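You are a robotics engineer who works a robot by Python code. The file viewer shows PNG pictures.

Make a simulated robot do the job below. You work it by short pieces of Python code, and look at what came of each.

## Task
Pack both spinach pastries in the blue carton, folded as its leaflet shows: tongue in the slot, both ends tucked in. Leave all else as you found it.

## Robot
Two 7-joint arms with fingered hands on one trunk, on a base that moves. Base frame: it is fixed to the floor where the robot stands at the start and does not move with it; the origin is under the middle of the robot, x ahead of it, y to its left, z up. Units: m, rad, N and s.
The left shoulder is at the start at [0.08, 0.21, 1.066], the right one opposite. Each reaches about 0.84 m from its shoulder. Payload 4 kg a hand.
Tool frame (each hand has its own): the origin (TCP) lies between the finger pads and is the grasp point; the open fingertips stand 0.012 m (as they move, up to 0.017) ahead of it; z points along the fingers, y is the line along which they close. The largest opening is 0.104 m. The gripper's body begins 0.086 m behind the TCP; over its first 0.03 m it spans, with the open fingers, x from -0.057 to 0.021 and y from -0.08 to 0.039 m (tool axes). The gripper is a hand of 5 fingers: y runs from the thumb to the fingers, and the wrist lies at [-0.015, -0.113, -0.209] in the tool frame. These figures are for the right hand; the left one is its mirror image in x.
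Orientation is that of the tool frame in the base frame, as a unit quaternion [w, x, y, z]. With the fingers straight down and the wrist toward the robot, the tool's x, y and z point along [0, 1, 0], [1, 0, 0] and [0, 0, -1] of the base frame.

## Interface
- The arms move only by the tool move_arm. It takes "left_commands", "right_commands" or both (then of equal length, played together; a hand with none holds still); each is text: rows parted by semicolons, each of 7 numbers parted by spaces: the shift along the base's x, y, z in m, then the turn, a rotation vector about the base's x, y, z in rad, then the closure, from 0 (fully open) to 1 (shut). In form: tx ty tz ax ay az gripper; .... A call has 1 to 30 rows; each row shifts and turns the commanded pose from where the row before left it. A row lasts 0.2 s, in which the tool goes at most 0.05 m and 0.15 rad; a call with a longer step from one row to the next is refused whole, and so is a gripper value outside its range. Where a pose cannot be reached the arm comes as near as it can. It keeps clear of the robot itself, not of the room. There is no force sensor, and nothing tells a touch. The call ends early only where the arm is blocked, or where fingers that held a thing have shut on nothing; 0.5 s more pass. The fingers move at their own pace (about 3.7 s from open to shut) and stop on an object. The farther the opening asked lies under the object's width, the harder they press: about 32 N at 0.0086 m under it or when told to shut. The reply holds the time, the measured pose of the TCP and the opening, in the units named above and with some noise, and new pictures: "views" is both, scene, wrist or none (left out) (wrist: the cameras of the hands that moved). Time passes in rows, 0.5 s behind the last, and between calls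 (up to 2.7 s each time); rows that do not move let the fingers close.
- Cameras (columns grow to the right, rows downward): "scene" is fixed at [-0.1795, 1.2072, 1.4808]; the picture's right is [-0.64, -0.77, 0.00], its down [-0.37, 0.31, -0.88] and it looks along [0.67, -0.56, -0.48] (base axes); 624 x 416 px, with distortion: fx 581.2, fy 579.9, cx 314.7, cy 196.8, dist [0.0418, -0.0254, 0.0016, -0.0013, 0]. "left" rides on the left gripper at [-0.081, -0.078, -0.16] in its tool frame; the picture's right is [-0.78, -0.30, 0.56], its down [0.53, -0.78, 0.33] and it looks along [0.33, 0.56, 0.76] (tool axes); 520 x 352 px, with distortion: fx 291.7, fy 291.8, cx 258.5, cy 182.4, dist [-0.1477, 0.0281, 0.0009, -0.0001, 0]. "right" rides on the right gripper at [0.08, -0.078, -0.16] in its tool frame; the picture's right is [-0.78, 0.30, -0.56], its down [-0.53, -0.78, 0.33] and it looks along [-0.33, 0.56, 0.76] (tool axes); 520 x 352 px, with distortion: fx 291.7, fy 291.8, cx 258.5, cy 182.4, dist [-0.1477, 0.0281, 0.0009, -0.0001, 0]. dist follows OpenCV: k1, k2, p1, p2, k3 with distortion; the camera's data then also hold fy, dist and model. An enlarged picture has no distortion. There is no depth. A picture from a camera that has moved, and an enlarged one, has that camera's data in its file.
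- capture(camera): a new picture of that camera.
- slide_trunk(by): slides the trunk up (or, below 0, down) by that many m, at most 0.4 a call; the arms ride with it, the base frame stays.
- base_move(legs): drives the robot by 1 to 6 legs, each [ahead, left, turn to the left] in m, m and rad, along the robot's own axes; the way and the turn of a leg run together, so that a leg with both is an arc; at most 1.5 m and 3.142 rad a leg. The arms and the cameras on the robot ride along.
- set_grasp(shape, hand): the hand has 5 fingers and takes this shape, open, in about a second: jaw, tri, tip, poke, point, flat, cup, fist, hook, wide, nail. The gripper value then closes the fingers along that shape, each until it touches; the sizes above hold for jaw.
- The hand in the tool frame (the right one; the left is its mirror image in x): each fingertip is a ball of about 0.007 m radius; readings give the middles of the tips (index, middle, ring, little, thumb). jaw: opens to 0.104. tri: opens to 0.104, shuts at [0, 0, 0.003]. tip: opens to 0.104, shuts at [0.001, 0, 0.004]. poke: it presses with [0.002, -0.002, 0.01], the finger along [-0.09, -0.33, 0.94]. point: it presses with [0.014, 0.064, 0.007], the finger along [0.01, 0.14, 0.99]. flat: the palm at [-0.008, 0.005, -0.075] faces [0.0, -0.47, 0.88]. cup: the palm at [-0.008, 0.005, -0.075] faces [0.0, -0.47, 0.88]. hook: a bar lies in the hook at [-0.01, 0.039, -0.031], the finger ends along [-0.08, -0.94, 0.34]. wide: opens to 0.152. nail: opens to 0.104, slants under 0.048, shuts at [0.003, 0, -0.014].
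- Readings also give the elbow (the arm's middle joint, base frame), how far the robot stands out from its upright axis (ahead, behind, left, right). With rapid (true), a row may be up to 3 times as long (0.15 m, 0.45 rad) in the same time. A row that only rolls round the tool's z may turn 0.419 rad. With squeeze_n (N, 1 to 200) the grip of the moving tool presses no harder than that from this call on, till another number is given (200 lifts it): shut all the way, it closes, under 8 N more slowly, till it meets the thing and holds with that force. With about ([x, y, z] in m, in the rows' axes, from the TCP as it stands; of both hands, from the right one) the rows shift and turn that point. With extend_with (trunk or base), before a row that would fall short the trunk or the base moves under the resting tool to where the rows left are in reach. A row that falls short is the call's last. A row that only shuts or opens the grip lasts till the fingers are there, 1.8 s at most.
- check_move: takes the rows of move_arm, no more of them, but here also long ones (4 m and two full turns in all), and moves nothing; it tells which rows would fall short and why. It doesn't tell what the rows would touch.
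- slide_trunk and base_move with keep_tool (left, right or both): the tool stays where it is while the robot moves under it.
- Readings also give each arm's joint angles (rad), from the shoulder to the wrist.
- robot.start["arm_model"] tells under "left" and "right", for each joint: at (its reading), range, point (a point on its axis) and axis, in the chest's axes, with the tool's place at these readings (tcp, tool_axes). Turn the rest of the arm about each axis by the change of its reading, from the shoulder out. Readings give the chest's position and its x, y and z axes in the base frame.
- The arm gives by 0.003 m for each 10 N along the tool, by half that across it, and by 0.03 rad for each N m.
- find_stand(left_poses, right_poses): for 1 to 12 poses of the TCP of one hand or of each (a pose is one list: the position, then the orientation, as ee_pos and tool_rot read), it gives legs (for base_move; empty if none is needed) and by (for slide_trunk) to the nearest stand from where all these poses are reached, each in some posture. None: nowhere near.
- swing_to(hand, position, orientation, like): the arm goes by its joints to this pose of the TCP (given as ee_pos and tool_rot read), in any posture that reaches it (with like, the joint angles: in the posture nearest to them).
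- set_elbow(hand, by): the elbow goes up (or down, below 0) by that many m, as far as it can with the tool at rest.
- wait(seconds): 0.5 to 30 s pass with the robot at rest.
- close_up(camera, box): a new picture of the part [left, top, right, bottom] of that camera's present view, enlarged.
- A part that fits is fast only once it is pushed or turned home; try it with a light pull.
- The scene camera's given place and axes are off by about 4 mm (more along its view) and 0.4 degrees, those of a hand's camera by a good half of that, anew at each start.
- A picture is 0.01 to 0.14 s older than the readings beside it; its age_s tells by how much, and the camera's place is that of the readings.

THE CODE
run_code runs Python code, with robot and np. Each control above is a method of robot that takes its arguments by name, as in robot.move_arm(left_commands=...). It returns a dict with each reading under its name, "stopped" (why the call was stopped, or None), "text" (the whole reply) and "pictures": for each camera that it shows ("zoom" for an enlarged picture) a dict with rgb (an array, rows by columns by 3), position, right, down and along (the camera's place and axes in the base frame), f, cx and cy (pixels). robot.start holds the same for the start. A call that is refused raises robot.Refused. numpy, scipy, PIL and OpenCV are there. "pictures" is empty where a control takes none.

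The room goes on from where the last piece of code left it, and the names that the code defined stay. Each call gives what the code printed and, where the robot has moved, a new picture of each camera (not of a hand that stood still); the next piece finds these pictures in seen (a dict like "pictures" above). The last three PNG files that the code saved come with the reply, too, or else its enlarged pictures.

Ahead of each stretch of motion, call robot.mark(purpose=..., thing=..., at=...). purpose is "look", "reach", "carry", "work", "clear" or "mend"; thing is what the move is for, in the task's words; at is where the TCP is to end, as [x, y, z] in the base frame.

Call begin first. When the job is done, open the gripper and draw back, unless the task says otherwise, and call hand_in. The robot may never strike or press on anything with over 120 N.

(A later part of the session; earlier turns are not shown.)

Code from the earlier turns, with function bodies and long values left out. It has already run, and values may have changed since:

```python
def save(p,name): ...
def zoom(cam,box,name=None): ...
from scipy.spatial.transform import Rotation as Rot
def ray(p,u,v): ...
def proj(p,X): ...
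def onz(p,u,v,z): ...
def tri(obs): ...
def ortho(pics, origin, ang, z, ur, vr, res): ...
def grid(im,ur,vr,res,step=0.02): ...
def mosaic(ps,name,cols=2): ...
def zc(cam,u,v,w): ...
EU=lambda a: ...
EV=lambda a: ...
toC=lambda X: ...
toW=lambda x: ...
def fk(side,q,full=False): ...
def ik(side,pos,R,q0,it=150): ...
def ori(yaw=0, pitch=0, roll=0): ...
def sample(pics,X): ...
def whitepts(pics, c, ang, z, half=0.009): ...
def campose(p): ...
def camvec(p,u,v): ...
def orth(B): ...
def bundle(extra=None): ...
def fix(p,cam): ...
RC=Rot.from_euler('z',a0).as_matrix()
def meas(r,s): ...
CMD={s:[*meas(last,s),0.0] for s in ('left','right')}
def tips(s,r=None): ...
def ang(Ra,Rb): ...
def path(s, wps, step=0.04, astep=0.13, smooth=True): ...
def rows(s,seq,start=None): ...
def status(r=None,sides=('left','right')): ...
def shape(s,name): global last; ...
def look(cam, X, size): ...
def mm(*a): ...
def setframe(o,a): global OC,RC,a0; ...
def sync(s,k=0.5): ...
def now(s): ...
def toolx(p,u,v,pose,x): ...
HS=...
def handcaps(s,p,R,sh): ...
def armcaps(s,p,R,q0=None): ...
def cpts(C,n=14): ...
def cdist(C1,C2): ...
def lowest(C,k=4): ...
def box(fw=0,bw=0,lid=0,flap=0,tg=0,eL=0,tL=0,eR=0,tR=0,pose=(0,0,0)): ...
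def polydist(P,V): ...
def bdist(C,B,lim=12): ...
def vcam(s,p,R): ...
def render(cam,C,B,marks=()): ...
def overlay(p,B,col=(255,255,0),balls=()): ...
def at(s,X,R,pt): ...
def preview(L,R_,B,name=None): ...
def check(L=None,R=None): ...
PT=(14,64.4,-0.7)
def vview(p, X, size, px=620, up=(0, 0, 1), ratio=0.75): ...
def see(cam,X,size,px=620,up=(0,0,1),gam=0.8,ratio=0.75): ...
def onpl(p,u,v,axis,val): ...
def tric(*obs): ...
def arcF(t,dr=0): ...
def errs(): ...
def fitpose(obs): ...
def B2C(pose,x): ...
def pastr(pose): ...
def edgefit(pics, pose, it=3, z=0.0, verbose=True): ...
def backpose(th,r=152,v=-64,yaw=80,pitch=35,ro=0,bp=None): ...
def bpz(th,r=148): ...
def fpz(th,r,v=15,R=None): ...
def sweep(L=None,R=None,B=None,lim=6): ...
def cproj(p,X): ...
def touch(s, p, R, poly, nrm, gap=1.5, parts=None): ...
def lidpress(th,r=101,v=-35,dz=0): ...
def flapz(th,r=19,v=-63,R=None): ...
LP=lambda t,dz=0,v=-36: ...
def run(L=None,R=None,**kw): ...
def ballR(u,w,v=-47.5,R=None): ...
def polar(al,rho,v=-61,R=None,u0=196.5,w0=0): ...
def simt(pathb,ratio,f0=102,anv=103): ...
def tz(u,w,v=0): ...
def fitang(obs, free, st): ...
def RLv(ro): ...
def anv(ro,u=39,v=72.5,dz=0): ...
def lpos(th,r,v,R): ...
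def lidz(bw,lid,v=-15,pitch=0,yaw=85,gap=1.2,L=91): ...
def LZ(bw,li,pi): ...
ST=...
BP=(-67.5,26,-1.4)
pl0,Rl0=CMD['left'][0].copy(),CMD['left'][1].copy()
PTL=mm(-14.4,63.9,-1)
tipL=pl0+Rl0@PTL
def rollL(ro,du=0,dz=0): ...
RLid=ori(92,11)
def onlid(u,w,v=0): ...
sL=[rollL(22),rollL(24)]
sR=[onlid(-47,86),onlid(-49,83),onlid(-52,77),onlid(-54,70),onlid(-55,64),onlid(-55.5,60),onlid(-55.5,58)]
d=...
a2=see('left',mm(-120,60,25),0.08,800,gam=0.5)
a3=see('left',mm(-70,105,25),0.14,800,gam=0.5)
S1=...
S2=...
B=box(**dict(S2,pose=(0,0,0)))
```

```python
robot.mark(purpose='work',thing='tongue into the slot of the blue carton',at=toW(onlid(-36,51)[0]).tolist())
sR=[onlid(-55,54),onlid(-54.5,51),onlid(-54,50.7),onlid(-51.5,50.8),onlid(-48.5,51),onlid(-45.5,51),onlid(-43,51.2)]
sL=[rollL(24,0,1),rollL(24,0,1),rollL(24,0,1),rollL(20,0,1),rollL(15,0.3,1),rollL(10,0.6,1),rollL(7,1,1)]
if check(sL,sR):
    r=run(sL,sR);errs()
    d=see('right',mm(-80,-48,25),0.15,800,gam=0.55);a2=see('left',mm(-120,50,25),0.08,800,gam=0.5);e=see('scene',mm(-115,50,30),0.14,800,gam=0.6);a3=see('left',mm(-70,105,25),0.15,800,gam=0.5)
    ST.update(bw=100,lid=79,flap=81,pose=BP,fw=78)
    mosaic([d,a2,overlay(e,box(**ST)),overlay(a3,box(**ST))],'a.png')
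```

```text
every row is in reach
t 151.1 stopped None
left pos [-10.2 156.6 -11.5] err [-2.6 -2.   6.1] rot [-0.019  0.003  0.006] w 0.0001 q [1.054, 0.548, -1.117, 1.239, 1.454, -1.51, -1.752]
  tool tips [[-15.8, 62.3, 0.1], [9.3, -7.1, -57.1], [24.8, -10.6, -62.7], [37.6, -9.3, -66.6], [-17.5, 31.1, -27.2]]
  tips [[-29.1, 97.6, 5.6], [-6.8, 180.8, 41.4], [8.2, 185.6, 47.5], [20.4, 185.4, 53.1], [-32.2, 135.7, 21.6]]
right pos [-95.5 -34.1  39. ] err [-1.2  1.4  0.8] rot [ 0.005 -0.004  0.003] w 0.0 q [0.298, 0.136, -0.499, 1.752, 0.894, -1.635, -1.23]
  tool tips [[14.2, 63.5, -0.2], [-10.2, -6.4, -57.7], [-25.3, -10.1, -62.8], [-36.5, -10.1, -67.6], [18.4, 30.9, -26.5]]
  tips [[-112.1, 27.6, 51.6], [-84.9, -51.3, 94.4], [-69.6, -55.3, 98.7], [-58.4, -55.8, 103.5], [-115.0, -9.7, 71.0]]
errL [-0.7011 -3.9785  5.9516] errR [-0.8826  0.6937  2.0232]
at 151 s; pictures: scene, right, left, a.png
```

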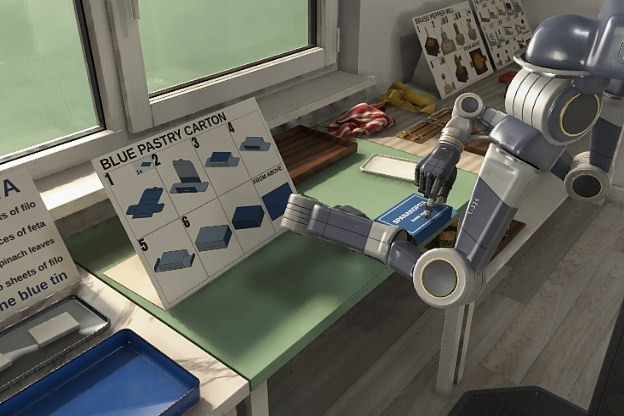

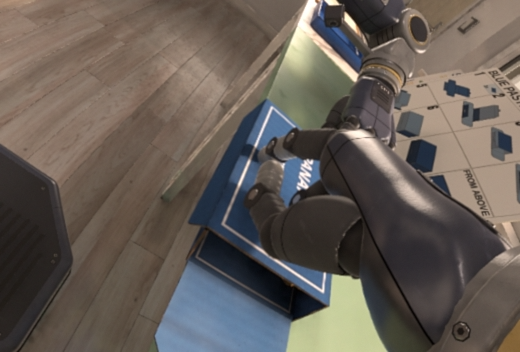

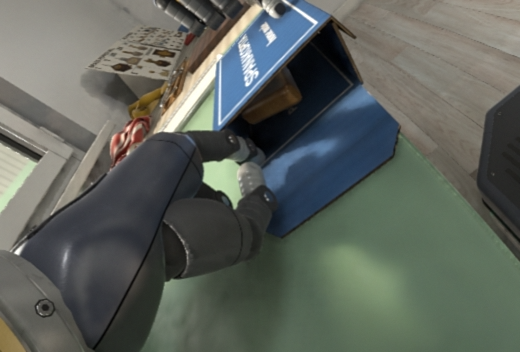

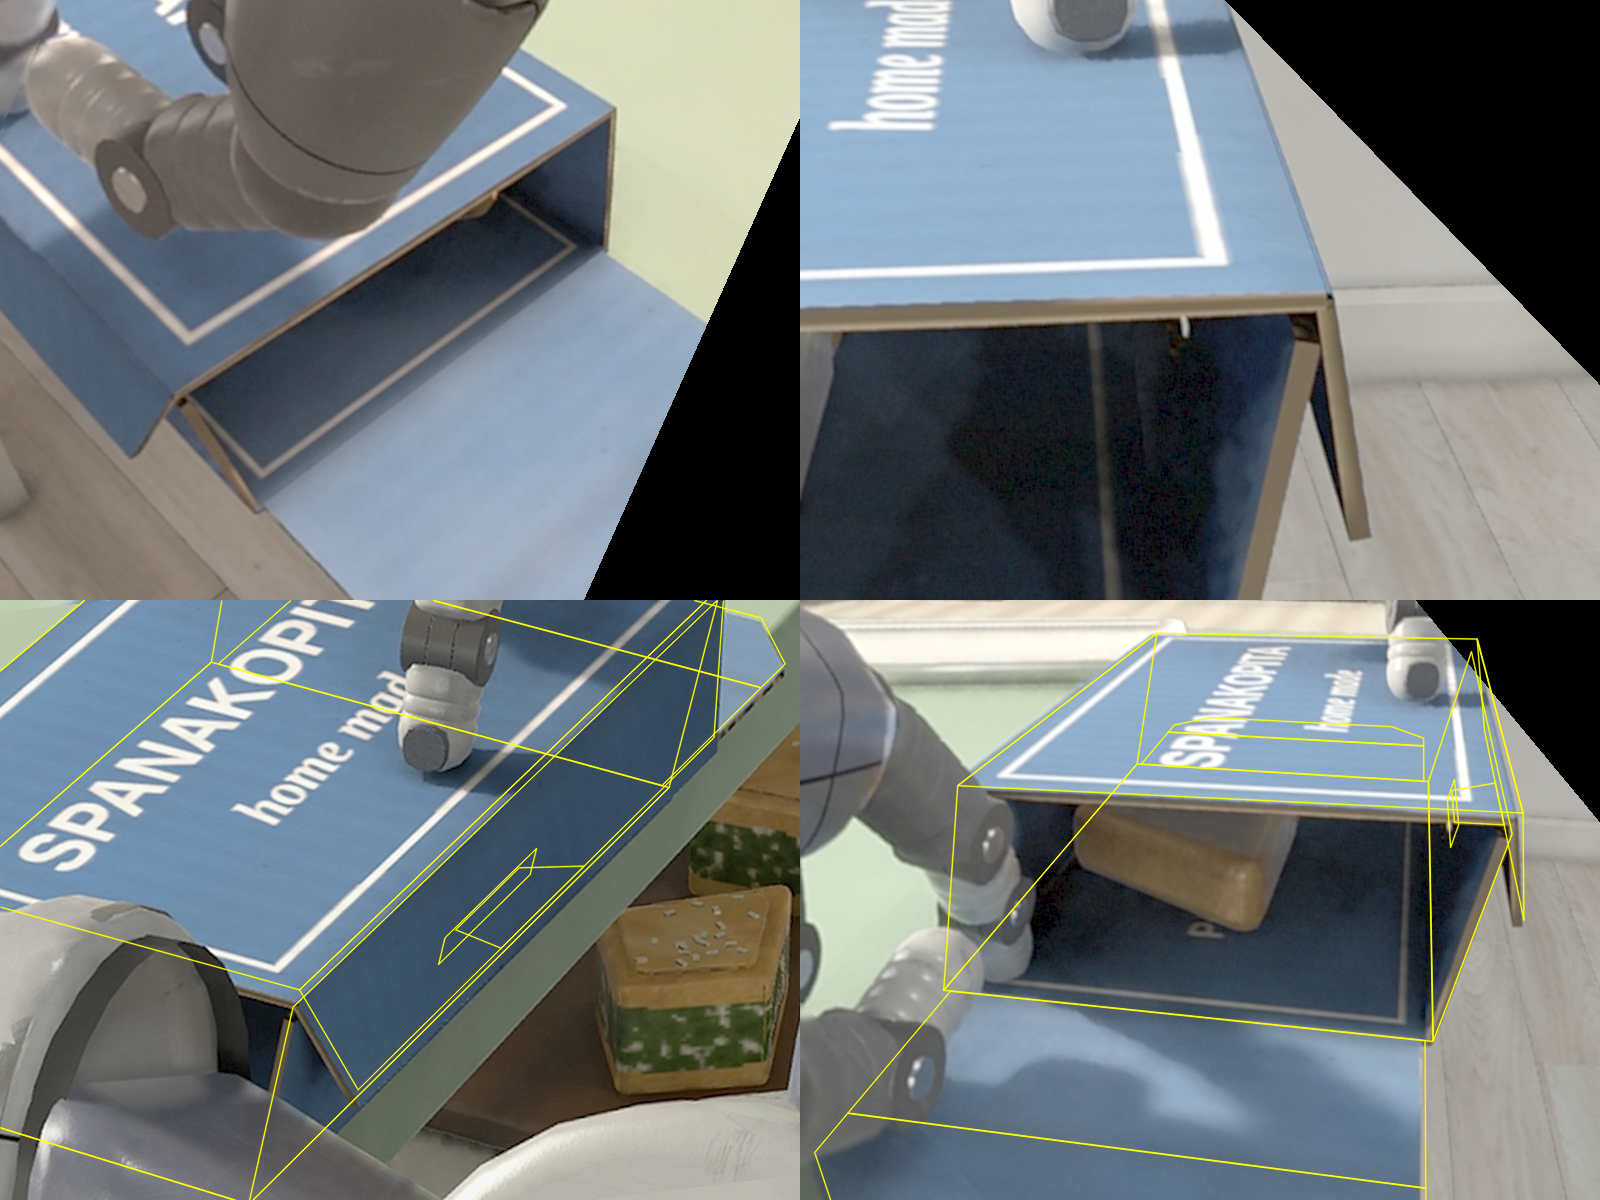

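```python
S1=fitang([(d,'flap',0,178,399),(d,'flap',1,137,457),(d,'lid',0,610,114),(d,'base',1,603,248),(d,'base',0,262,508),(d,'fw',1,187,404)],['fw','bw','lid','flap','pu','pv'],ST)
def tongue(S):
    B=box(**dict(S,pose=(0,0,0)));t=B['tg'][1]*1000;f=np.radians(S['fw']);x=np.array([t[0]+49.5,t[2]])
    print('flap crease',np.round(B['lid'][1]*1000,1),'tip along wall',round(x@[-np.cos(f),np.sin(f)],1),'inside by',round(x@[np.sin(f),np.cos(f)],1))
tongue(S1)
S2=fitang([(a2,'lid',(2,3),10,332),(a2,'lid',2,1316-800,311),(a2,'fw',2,1296-800,341),(a2,'flap',2,1350-800,541),(a3,'base',3,1428-800,1038-600),(a3,'base',(2,3),1040-800,998-600)],['fw','bw','lid','flap','pu','pv'],ST);tongue(S2)
s_=see('left',mm(-121,38,17),0.03,800,gam=0.35)
mosaic([s_,overlay(s_,box(**S2))],'a.png')
```

```text
{'fw': 77.8, 'bw': 100.7, 'lid': 79.1, 'flap': 80.7, 'pu': -68.0, 'pv': 26.9} res mm [-0.7  0.1  0.1  0.1  0.4 -0.8  0.9  0.2 -0.3  0.1 -0.2 -0.3]
flap crease [-60.4 -79.7  45.1] tip along wall 18.6 inside by -0.1
{'fw': 79.1, 'bw': 98.9, 'lid': 81.5, 'flap': 78.8, 'pu': -66.4, 'pv': 26.0} res mm [-1.3 -0.1  0.1  0.2 -1.5  0.2  0.8 -0.4  0.6 -0.5]
flap crease [-59.1 -79.7  44.1] tip along wall 17.3 inside by 0.0
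at 151 s; pictures: a.png
```

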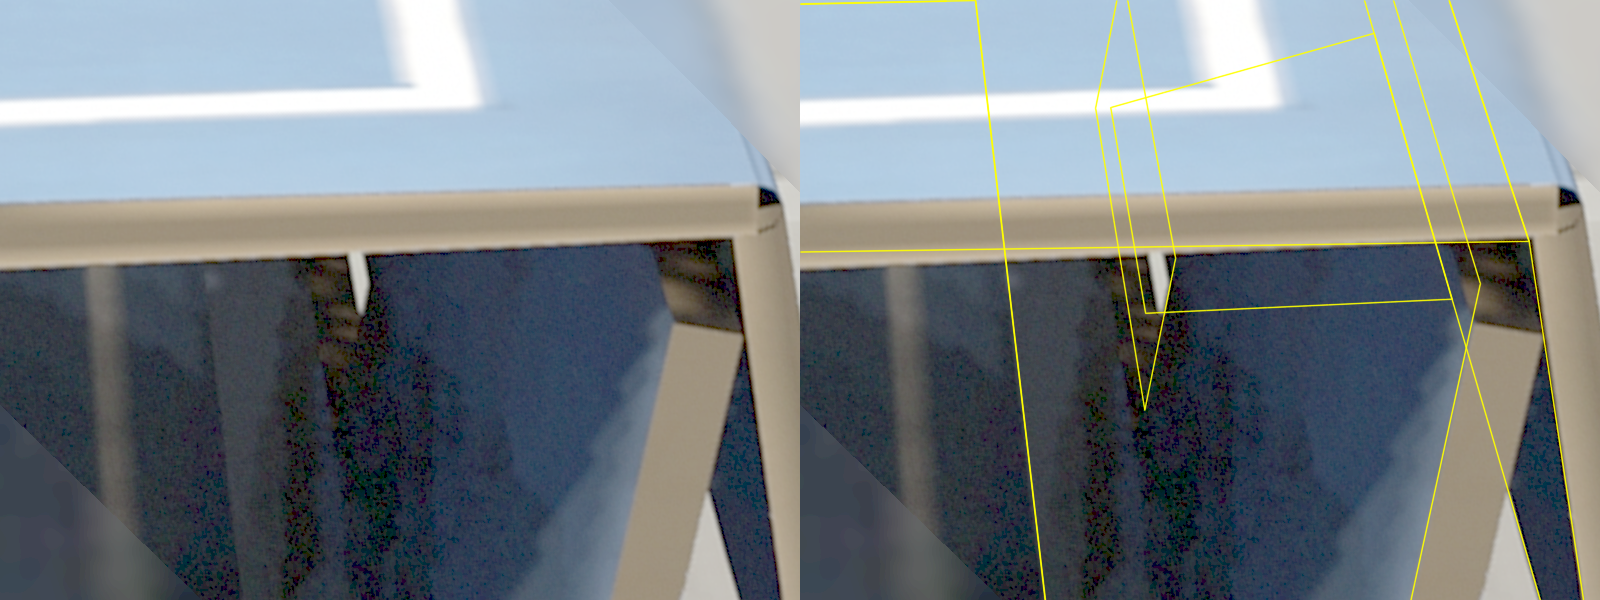

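```python
def rollL(ro,du=0,dz=0,dp=0):
    R=Rot.from_euler('y',-(ro-20),degrees=True).as_matrix()@Rl0@Rot.from_euler('x',dp,degrees=True).as_matrix();return (tipL+mm(du,0,dz)-R@PTL,R,0)
sL=[rollL(3,1.3,1,1),rollL(-1,1.6,1,2),rollL(-4,2,1,3)]
print(lowest(handcaps('left',sL[-1][0]+mm(0,0,6),sL[-1][1],'point')),lowest(handcaps('left',rollL(-4,2,1,0)[0]+mm(0,0,6),rollL(-4,2,1,0)[1],'point')))
sR=[onlid(-40.5,51.5),onlid(-38,51.7),onlid(-35.5,51.8)]
if check(sL,sR) and lowest(handcaps('left',sL[-1][0]+mm(0,0,6),sL[-1][1],'point'))[1][0]>2:
    r=run(sL,sR);errs()
    d=see('right',mm(-80,-48,25),0.15,800,gam=0.55);a2=see('left',mm(-115,80,25),0.08,800,gam=0.5);e=see('scene',mm(-115,50,30),0.14,800,gam=0.6);a3=see('left',mm(-70,105,25),0.15,800,gam=0.5)
    ST.update(bw=91,lid=89,flap=81,pose=BP,fw=88)
    mosaic([d,a2,e,overlay(a3,box(**ST))],'a.png')
```

```text
[(-1.5, 'l_idx2'), (6.0, 'l_mid1'), (6.7, 'l_mid2'), (8.7, 'l_th1')] [(-1.5, 'l_idx2'), (2.6, 'l_mid1'), (3.3, 'l_mid2'), (5.8, 'l_th1')]
every row is in reach
t 152.2 stopped None
left pos [-11.3 156.1 -11.8] err [-1.2 -3.4  5.7] rot [-0.02  -0.003  0.005] w 0.0001 q [0.93, 0.641, -1.103, 1.141, 1.478, -1.559, -1.59]
  tool tips [[-15.8, 62.3, 0.1], [9.3, -7.1, -57.1], [24.8, -10.6, -62.7], [37.6, -9.3, -66.6], [-17.5, 31.1, -27.2]]
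  tips [[-27.2, 96.3, 5.6], [2.0, 177.8, 40.7], [17.8, 182.3, 44.2], [30.9, 181.8, 47.4], [-26.9, 133.6, 23.8]]
right pos [-88.3 -33.3  41.3] err [-1.6  2.4  2.5] rot [ 0.003 -0.003  0.003] w 0.0961 q [0.293, 0.161, -0.497, 1.731, 0.902, -1.63, -1.227]
  tool tips [[12.6, 63.1, -0.8], [-10.2, -6.4, -57.7], [-25.3, -10.1, -62.8], [-36.5, -10.1, -67.6], [18.4, 30.9, -26.5]]
  tips [[-103.3, 28.0, 54.3], [-77.7, -50.3, 96.7], [-62.4, -54.4, 101.1], [-51.2, -54.9, 105.8], [-107.8, -8.8, 73.3]]
errL [-1.9673 -5.0692  6.9641] errR [-2.0902  0.9002 -0.0758]
at 152 s; pictures: scene, right, left, a.png
```

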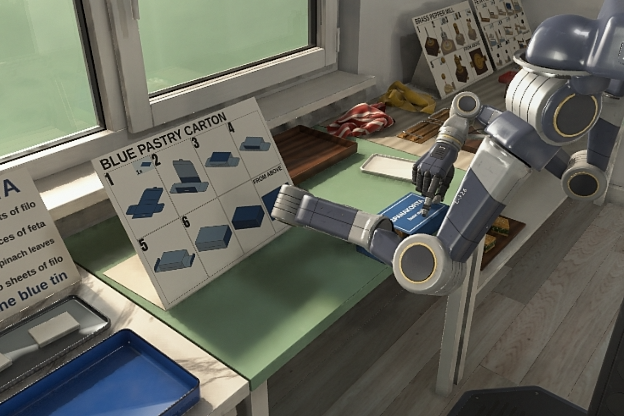

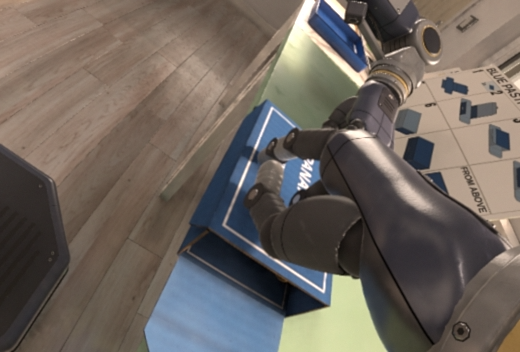

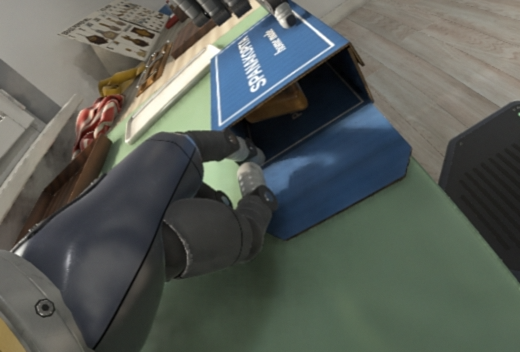

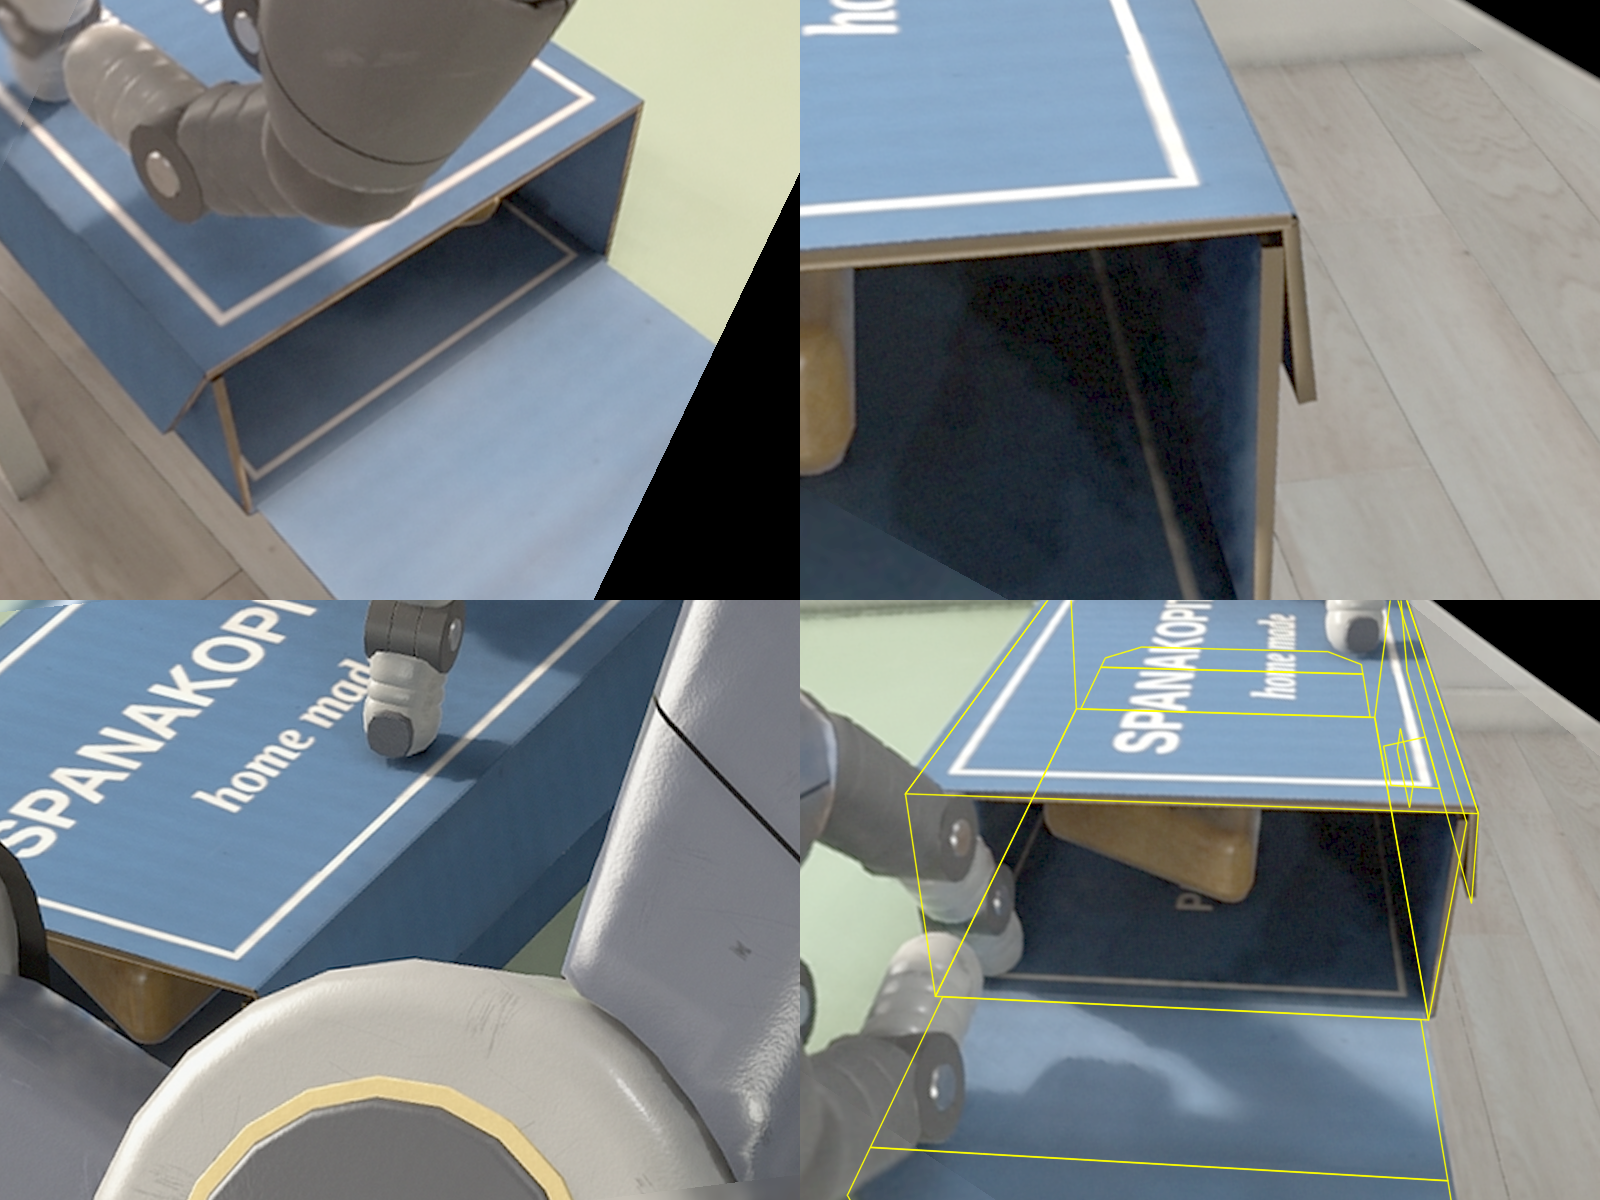

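```python
S1=fitang([(d,'flap',0,211,376),(d,'flap',1,171,433),(d,'lid',0,638,105),(d,'base',1,603,257),(d,'base',0,253,511),(d,'fw',1,221,379)],['fw','bw','lid','flap','pu','pv'],ST);tongue(S1)
S2=fitang([(a2,'lid',(2,3),10,271),(a2,'lid',2,1284-800,229),(a2,'fw',2,1262-800,247),(a2,'flap',2,1299-800,404),(a3,'base',3,1426-800,1014-600),(a3,'base',(2,3),1000-800,992-600)],['fw','bw','lid','flap','pu','pv'],ST);tongue(S2)
def ptR(x,R,bp=None): return (at('right',B2C(bp or BP,x),R,PT),R,0)
def tippath(s,wps,pt,**kw):
    # like path(), but the waypoints are for the tool point pt (mm, right-hand axes)
    m=np.array(pt)*np.array([-1 if s=='left' else 1,1,1])/1000;sv=CMD[s][0].copy();CMD[s][0]=sv+CMD[s][1]@m
    try: q=path(s,wps,**kw)
    finally: CMD[s][0]=sv
    return [(p-R@m,R,g) for p,R,g in q]
sR=tippath('right',[(B2C(BP,(-37,0,57)),ori(85,11),0,2),(B2C(BP,(-44,0,59)),ori(38,16),0,6)],PT,astep=0.145)
sweep(None,sR,box(**ST))
if check(R=sR):
    r=run(R=sR);errs()
    a2=see('left',mm(-115,80,25),0.08,800,gam=0.5);d=see('right',mm(-120,26,22),0.1,800,gam=0.55)
    mosaic([a2,d],'a.png')
```

```text
{'fw': 89.6, 'bw': 90.1, 'lid': 90.0, 'flap': 82.0, 'pu': -70.0, 'pv': 26.2} res mm [-1.1  0.4 -0.1 -0.2  1.2 -1.4  1.4  0.1 -0.5  0.5 -0.4 -0.6]
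flap crease [-52.1 -79.7  45.2] tip along wall 18.5 inside by 5.2
{'fw': 89.1, 'bw': 90.1, 'lid': 90.4, 'flap': 79.3, 'pu': -67.3, 'pv': 24.4} res mm [-1.1 -0.1  0.1 -0.  -0.6  0.2  0.7 -0.   0.1 -0.6]
flap crease [-52.1 -79.7  44.7] tip along wall 17.7 inside by 4.2
0 {'lid': (2.2, 'r_idx2')}
1 {'lid': (4.2, 'r_idx2')}
2 {'lid': (4.8, 'r_idx2')}
3 {'lid': (5.3, 'r_idx2')}
4 {'lid': (5.7, 'r_idx2')}
5 {'lid': (6.0, 'r_idx2')}
min LR (97.1, 'l_idx1', 'r_idx2', 0) end q {'left': array([ 0.99,  0.75, -1.33,  1.13,  1.66, -1.44, -1.59]), 'right': array([ 0.05, -0.61, -0.49,  2.16,  0.1 , -0.74, -0.47])}
every row is in reach
t 155.3 stopped None
right pos [-153.1  -20.3   40.5] err [-1.6  1.6 -0. ] rot [-0.001 -0.005 -0.001] w 0.0961 q [0.354, -0.74, -0.607, 2.173, 0.213, -0.771, -0.798]
  tool tips [[12.6, 63.1, -0.8], [-10.2, -6.4, -57.7], [-25.3, -10.1, -62.8], [-36.5, -10.1, -67.6], [18.4, 30.9, -26.5]]
  tips [[-113.3, 26.8, 58.9], [-164.5, -41.9, 94.2], [-159.1, -56.8, 98.1], [-153.3, -66.5, 102.8], [-146.9, 8.0, 74.5]]
errL [-2.5495 -4.5769  5.7223] errR [-0.6352  2.7452  0.6408]
at 155 s; pictures: scene, right, a.png
```

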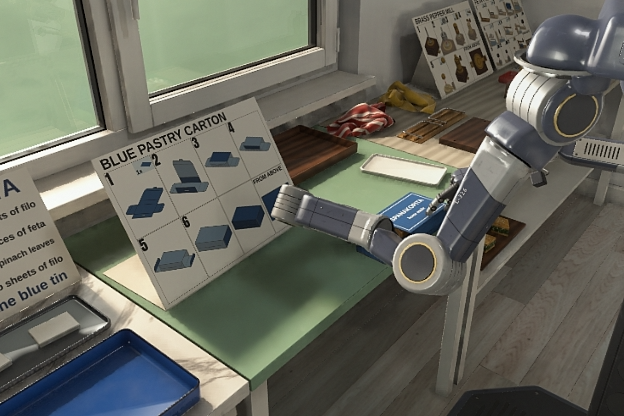

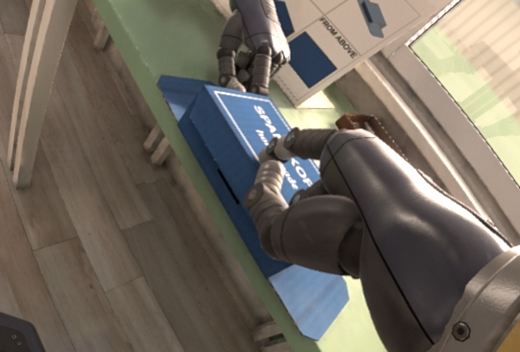

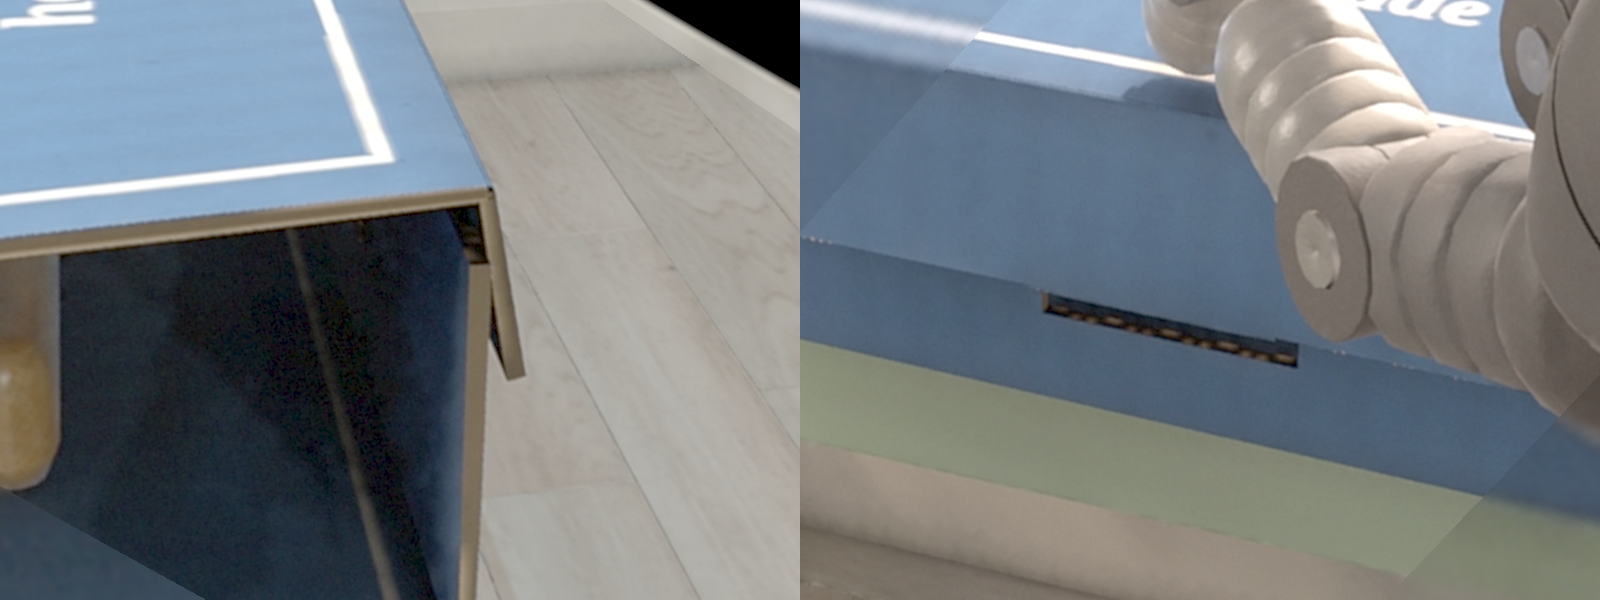

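```python
Xc=B2C(BP,(0,0,22))
a=see('scene',Xc,0.40);b=see('left',Xc,0.33);c=see('right',Xc,0.33)
d=robot.capture(camera='scene')['pictures']['scene']
mosaic([a,b,c,d],'a.png',2)
```

```text
at 155 s; pictures: a.png
```

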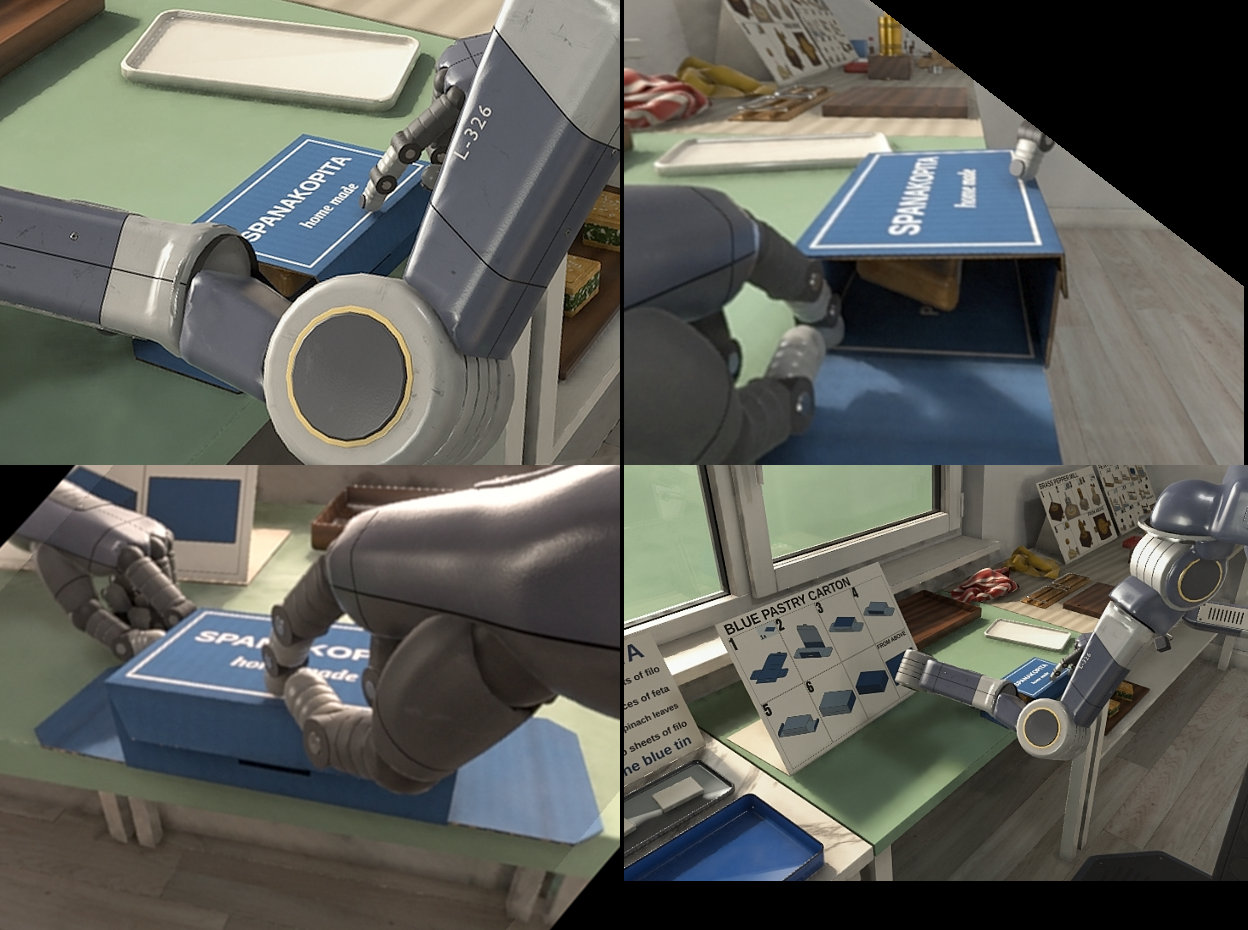

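```python
z1=robot.close_up(camera='scene',box=[135,190,275,300])['pictures']['zoom']
z2=robot.close_up(camera='scene',box=[185,205,250,265])['pictures']['zoom']
b=see('left',B2C(BP,(-45,40,22)),0.10,gam=0.55);c=see('right',B2C(BP,(-50,0,22)),0.13,gam=0.7)
mosaic([z1,z2,b,c],'a.png',2)
```

```text
at 155 s; pictures: a.png
```

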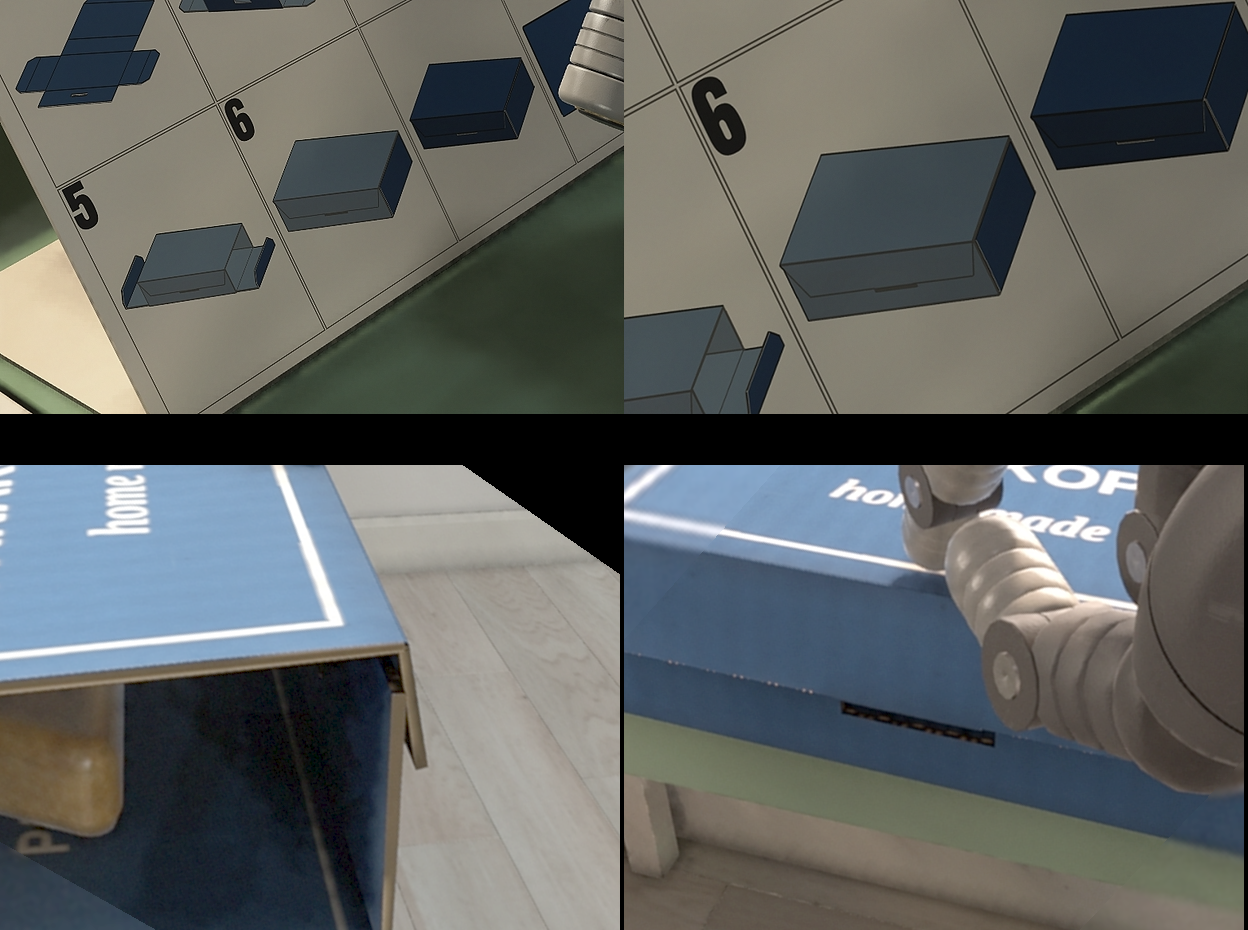

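```python
B=box(**ST)
a=see('scene',B2C(BP,(-48,140,0)),0.16);b=see('left',B2C(BP,(-48,115,0)),0.14);c=see('right',B2C(BP,(-48,125,0)),0.16);d=see('right',B2C(BP,(-48,-110,0)),0.12)
PA,PB,PC,PD=a,b,c,d
mosaic([a,b,c,d],'a.png',2)
E={'edge':np.array([mm(-109,-200,-1.8),mm(-109,0,-1.8),mm(-109,150,-1.8),mm(-109,220,-1.8)])}
mosaic([overlay(x,{k:B[k] for k in ('eL','tL','eR','tR','fw')}) for x in (a,b,c,d)],'b.png',2)
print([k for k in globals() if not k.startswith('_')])
```

```text
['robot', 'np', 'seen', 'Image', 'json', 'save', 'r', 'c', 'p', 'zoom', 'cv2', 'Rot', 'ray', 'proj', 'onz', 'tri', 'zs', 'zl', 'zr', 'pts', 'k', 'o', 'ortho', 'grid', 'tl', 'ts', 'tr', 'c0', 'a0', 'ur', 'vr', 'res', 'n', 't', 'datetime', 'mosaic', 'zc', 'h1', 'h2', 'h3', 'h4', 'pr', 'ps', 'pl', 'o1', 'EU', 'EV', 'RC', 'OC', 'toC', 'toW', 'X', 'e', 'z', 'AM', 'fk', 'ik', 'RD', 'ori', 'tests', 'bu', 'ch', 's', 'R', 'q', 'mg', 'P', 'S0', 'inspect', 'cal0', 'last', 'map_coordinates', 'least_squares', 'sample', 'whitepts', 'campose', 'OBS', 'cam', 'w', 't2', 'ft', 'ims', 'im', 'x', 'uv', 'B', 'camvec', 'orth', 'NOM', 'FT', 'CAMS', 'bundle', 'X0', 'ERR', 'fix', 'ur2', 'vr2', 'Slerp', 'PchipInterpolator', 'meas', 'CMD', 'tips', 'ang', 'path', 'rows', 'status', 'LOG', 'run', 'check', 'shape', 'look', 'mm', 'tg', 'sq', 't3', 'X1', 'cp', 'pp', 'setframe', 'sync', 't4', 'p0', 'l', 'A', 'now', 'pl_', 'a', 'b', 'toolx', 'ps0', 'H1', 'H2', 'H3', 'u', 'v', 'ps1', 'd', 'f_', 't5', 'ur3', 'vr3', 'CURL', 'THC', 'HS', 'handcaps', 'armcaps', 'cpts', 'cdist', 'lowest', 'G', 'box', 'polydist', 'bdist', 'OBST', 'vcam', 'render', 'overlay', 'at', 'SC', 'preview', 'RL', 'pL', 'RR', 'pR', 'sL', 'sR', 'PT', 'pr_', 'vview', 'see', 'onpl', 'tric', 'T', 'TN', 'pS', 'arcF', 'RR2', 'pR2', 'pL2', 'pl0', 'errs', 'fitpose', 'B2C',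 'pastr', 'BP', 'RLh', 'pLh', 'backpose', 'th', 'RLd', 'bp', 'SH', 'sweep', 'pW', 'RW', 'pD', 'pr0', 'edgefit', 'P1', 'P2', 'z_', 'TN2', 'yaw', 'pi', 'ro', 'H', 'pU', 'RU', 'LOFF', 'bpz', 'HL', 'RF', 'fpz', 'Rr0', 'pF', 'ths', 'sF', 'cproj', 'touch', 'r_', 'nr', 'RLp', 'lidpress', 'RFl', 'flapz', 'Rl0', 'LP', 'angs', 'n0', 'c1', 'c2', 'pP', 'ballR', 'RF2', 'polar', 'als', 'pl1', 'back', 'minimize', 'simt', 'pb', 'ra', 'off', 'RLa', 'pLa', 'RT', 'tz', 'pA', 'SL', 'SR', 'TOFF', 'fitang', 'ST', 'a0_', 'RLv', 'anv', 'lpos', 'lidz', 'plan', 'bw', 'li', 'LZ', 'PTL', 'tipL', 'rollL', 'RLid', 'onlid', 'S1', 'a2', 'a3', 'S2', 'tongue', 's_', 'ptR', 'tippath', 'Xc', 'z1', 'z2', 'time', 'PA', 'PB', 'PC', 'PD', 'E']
at 155 s; pictures: a.png, b.png
```

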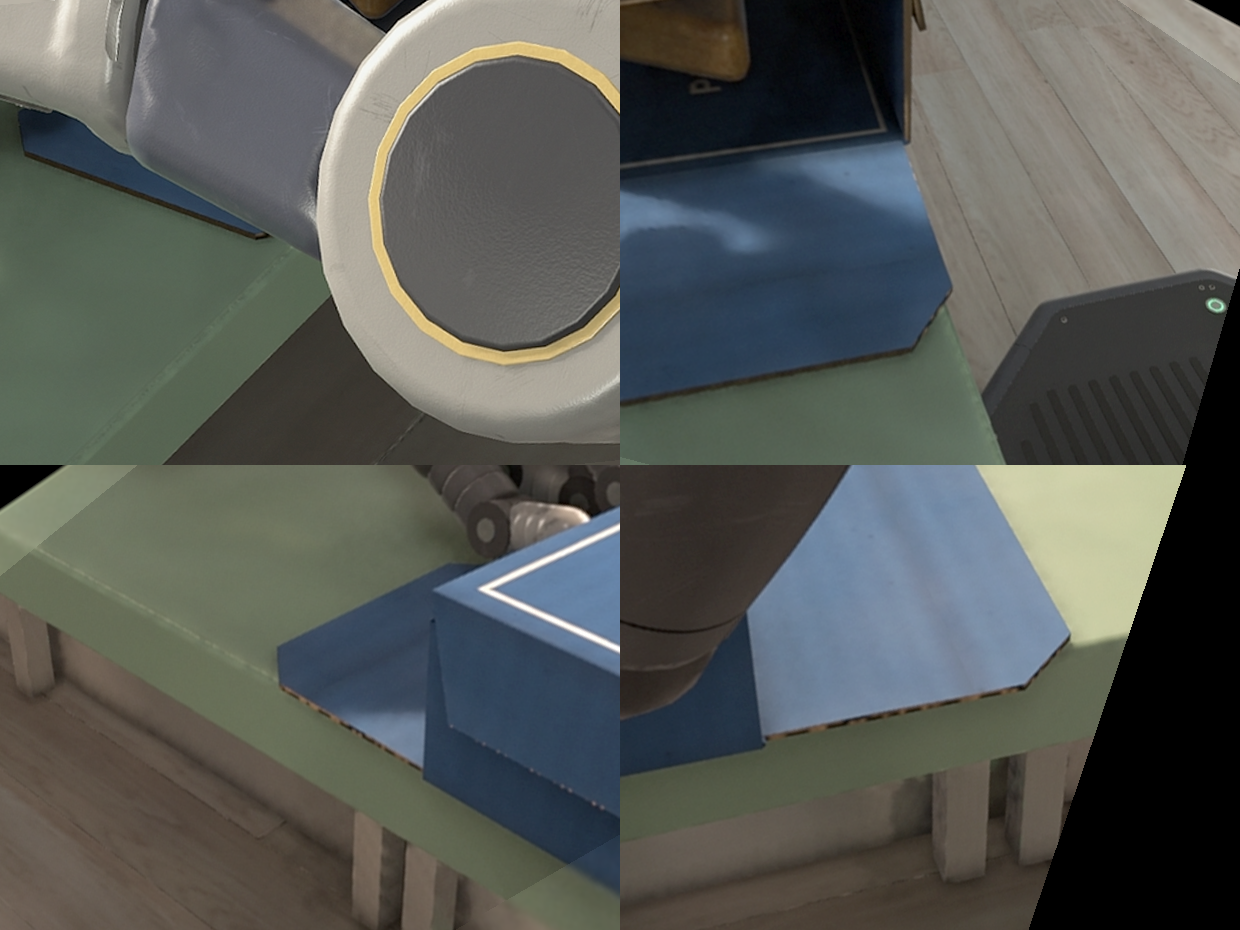

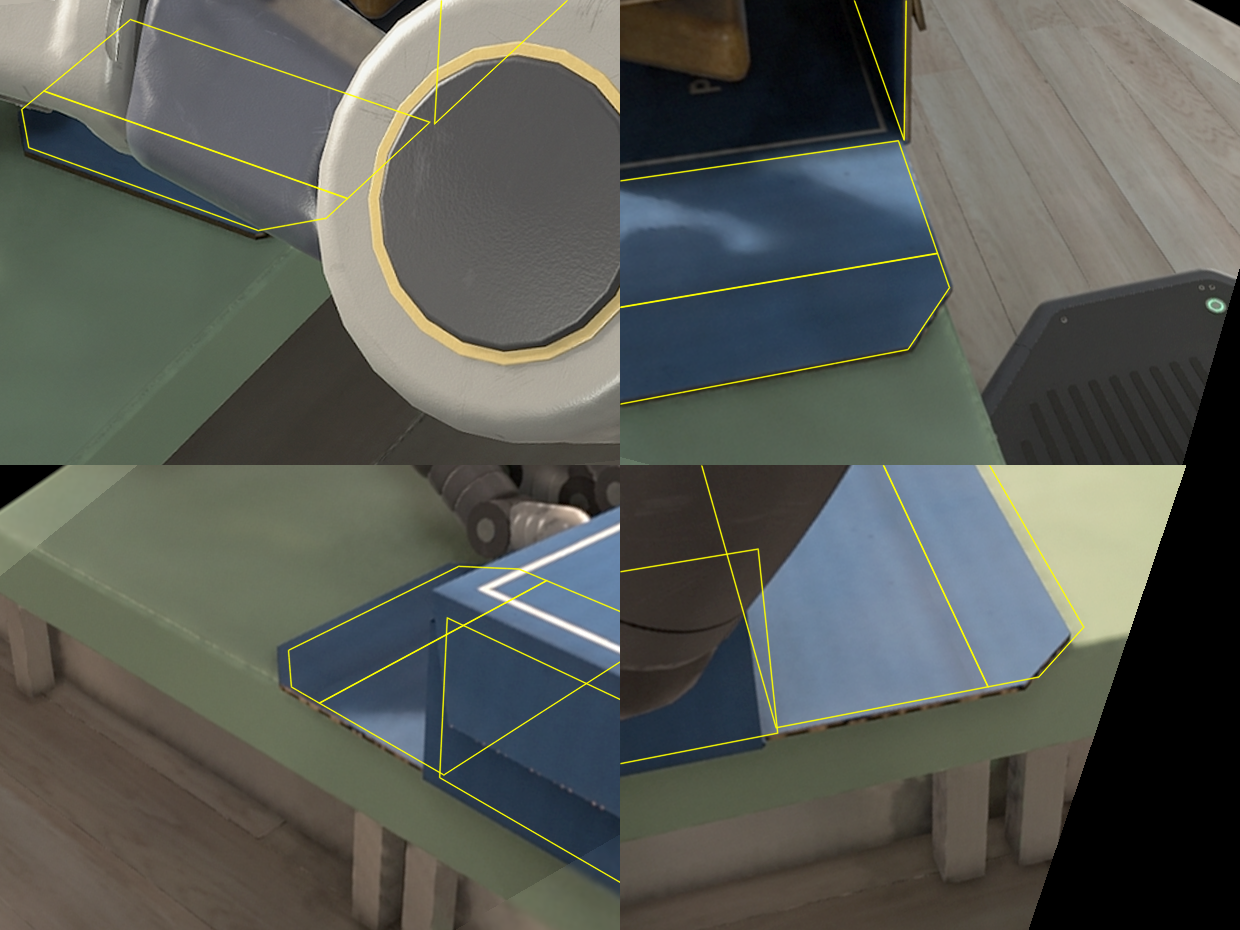

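```python
print('left cam: table',onpl(PB,945-620,307,2,-1.8),onpl(PB,1003-620,463,2,-1.8),'panel',onpl(PB,951-620,290,2,0),onpl(PB,904-620,143,2,0))
print('right cam R: table',onpl(PD,1075-620,642-465,2,-1.8),onpl(PD,1128-620,634-465,2,-1.8),'panel',onpl(PD,1026-620,684-465,2,0),onpl(PD,765-620,736-465,2,0),onpl(PD,1070-620,633-465,2,0))
print('right cam L: table',onpl(PC,270,682-465,2,-1.8),onpl(PC,10,535-465,2,-1.8),'panel',onpl(PC,279,685-465,2,0),onpl(PC,422,768-465,2,0))
print('scene: table',onpl(PA,300,255,2,-1.8),onpl(PA,85,462,2,-1.8),'tab',onpl(PA,258,234,2,0),onpl(PA,25,152,2,0))
print('scene bottom edge',onpl(PA,328,296,0,-110),onpl(PA,162,464,0,-110))
status()
```

```text
left cam: table [-110.4  162.9   -1.8] [-110.5  200.5   -1.8] panel [-112.4  160.2    0. ] [-114.8  108.4    0. ]
right cam R: table [-109.1 -116.8   -1.8] [-110.  -128.2   -1.8] panel [-120.  -101.9    0. ] [-119.1  -50.1    0. ] [-108.1 -115.9    0. ]
right cam L: table [-112.7  166.8   -1.8] [-111.5  291.6   -1.8] panel [-114.   162.1    0. ] [-115.2  112.1    0. ]
scene: table [-113.6  174.9   -1.8] [-112.7  275.4   -1.8] tab [-100.8  174.5    0. ] [-28.4 173.6   0. ]
scene bottom edge [-110.   154.3  -29.1] [-110.   237.   -29.5]
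t 155.3 stopped None
left pos [-11.8 156.3 -11.7] err [-1.7 -3.2  5.8] rot [-0.022 -0.001  0.001] w 0.0001 q [0.927, 0.644, -1.101, 1.136, 1.48, -1.56, -1.592]
  tool tips [[-13.6, 62.2, 0.6], [9.3, -7.1, -57.1], [24.8, -10.6, -62.7], [37.6, -9.3, -66.6], [-17.5, 31.1, -27.2]]
  tips [[-25.7, 96.5, 5.1], [1.7, 178.0, 40.8], [17.6, 182.5, 44.2], [30.6, 181.9, 47.4], [-27.4, 133.9, 23.9]]
right pos [-153.1  -20.3   40.5] err [-1.6  1.6 -0. ] rot [-0.001 -0.005 -0.001] w 0.0961 q [0.354, -0.74, -0.607, 2.173, 0.213, -0.771, -0.798]
  tool tips [[12.6, 63.1, -0.8], [-10.2, -6.4, -57.7], [-25.3, -10.1, -62.8], [-36.5, -10.1, -67.6], [18.4, 30.9, -26.5]]
  tips [[-113.3, 26.8, 58.9], [-164.5, -41.9, 94.2], [-159.1, -56.8, 98.1], [-153.3, -66.5, 102.8], [-146.9, 8.0, 74.5]]
at 155 s; pictures: none, as the robot has not moved
```

```python
print({s:[j['range'] for j in robot.start['arm_model'][s]['joints']] if 'joints' in robot.start['arm_model'][s] else list(robot.start['arm_model'][s].keys()) for s in CMD})
BP=(-68.5,27.5,-1.6);ST['pose']=BP;B=box(**ST)
HS['tip']=HS['nail0']
TI=(0,59,2)
for s,sg in (('left',1),('right',-1)):
    for yaw,pi,X,pt in ((35,45,(-52,120,-11),TI),(40,43,(-52,120,-11),TI),(45,40,(-5,70,65),(1,21,5)),(55,43,(-5,70,65),(1,21,5)),(55,43,(-5,90,48),(1,21,5)),(65,46,(-5,90,48),(1,21,5))):
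        R=ori(-sg*yaw,pi);p=at(s,B2C(BP,(X[0],sg*X[1],X[2])),R,pt)
        A,inf=armcaps(s,p,R);print(s,yaw,pi,X,inf,'wrist',np.round(A[1][2]*1000),'elbow',np.round(A[1][1]*1000))
        d=RC@(p-CMD[s][0]);a=RC@Rot.from_matrix(R@CMD[s][1].T).as_rotvec()
        r=robot.check_move(**{s+'_commands':' '.join('%.5f'%x for x in (*d,*a,0))});print('   ',r['text'].split('\n')[0][:300])
```

```text
{'left': ['at', 'range', 'point', 'axis', 'slides', 'tcp', 'tool_axes'], 'right': ['at', 'range', 'point', 'axis', 'slides', 'tcp', 'tool_axes']}
left 35 45 (-52, 120, -11) (array([ 0.8 , -0.42,  0.22,  1.45,  1.5 , -1.59, -2.1 ]), 0.0, 0.42) wrist [-331.  317.   16.] elbow [-465.   82.  149.]
    every row is in reach
left 40 43 (-52, 120, -11) (array([ 0.79, -0.36,  0.23,  1.46,  1.43, -1.65, -2.05]), 0.0, 0.36) wrist [-315.  334.   26.] elbow [-455.   95.  141.]
    every row is in reach
left 45 40 (-5, 70, 65) (array([ 0.86, -0.4 , -0.18,  1.88,  1.28, -1.46, -1.63]), 0.0, 0.55) wrist [-231.  279.  143.] elbow [-461.   87.  146.]
    every row is in reach
left 55 43 (-5, 70, 65) (array([ 0.88, -0.24, -0.21,  1.74,  1.34, -1.62, -1.64]), 0.0, 0.38) wrist [-199.  307.  130.] elbow [-433.  118.  129.]
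    every row is in reach
left 55 43 (-5, 90, 48) (array([ 0.92, -0.2 , -0.19,  1.66,  1.35, -1.67, -1.7 ]), 0.0, 0.34) wrist [-198.  327.  113.] elbow [-422.  126.  125.]
    every row is in reach
left 65 46 (-5, 90, 48) (array([ 1.05, -0.05, -0.37,  1.5 ,  1.4 , -1.8 , -1.73]), 0.0, 0.21) wrist [-161.  349.  100.] elbow [-394.  160.  117.]
    every row is in reach
right 35 45 (-52, 120, -11) (array([-1.15, -0.79,  0.14,  1.55,  0.66,  0.72, -0.35]), 0.0, 0.36) wrist [-338. -259.   16.] elbow [-466. -441.  218.]
    every row is in reach
right 40 43 (-52, 120, -11) (array([ 0.24, -0.64,  0.1 ,  1.58,  1.81, -1.06, -2.2 ]), 0.0, 0.51) wrist [-321. -276.   26.] elbow [-559. -186.  186.]
    every row is in reach
right 45 40 (-5, 70, 65) (array([-0.07, -0.51, -0.  ,  1.95,  1.37, -0.7 , -1.51]), 0.0, 0.62) wrist [-234. -224.  143.] elbow [-533. -247.  163.]
    every row is in reach
right 55 43 (-5, 70, 65) (array([-0.02, -0.39,  0.08,  1.84,  1.47, -1.01, -1.6 ]), 0.0, 0.72) wrist [-203. -252.  130.] elbow [-502. -236.  145.]
    every row is in reach
right 55 43 (-5, 90, 48) (array([-0.03, -0.38,  0.16,  1.78,  1.52, -1.07, -1.67]), 0.0, 0.77) wrist [-203. -272.  113.] elbow [-500. -235.  144.]
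    every row is in reach
right 65 46 (-5, 90, 48) (array([-0.05, -0.24,  0.25,  1.64,  1.54, -1.32, -1.7 ]), 0.0, 0.68) wrist [-166. -293.  100.] elbow [-460. -234.  128.]
    every row is in reach
at 155 s; pictures: scene
```

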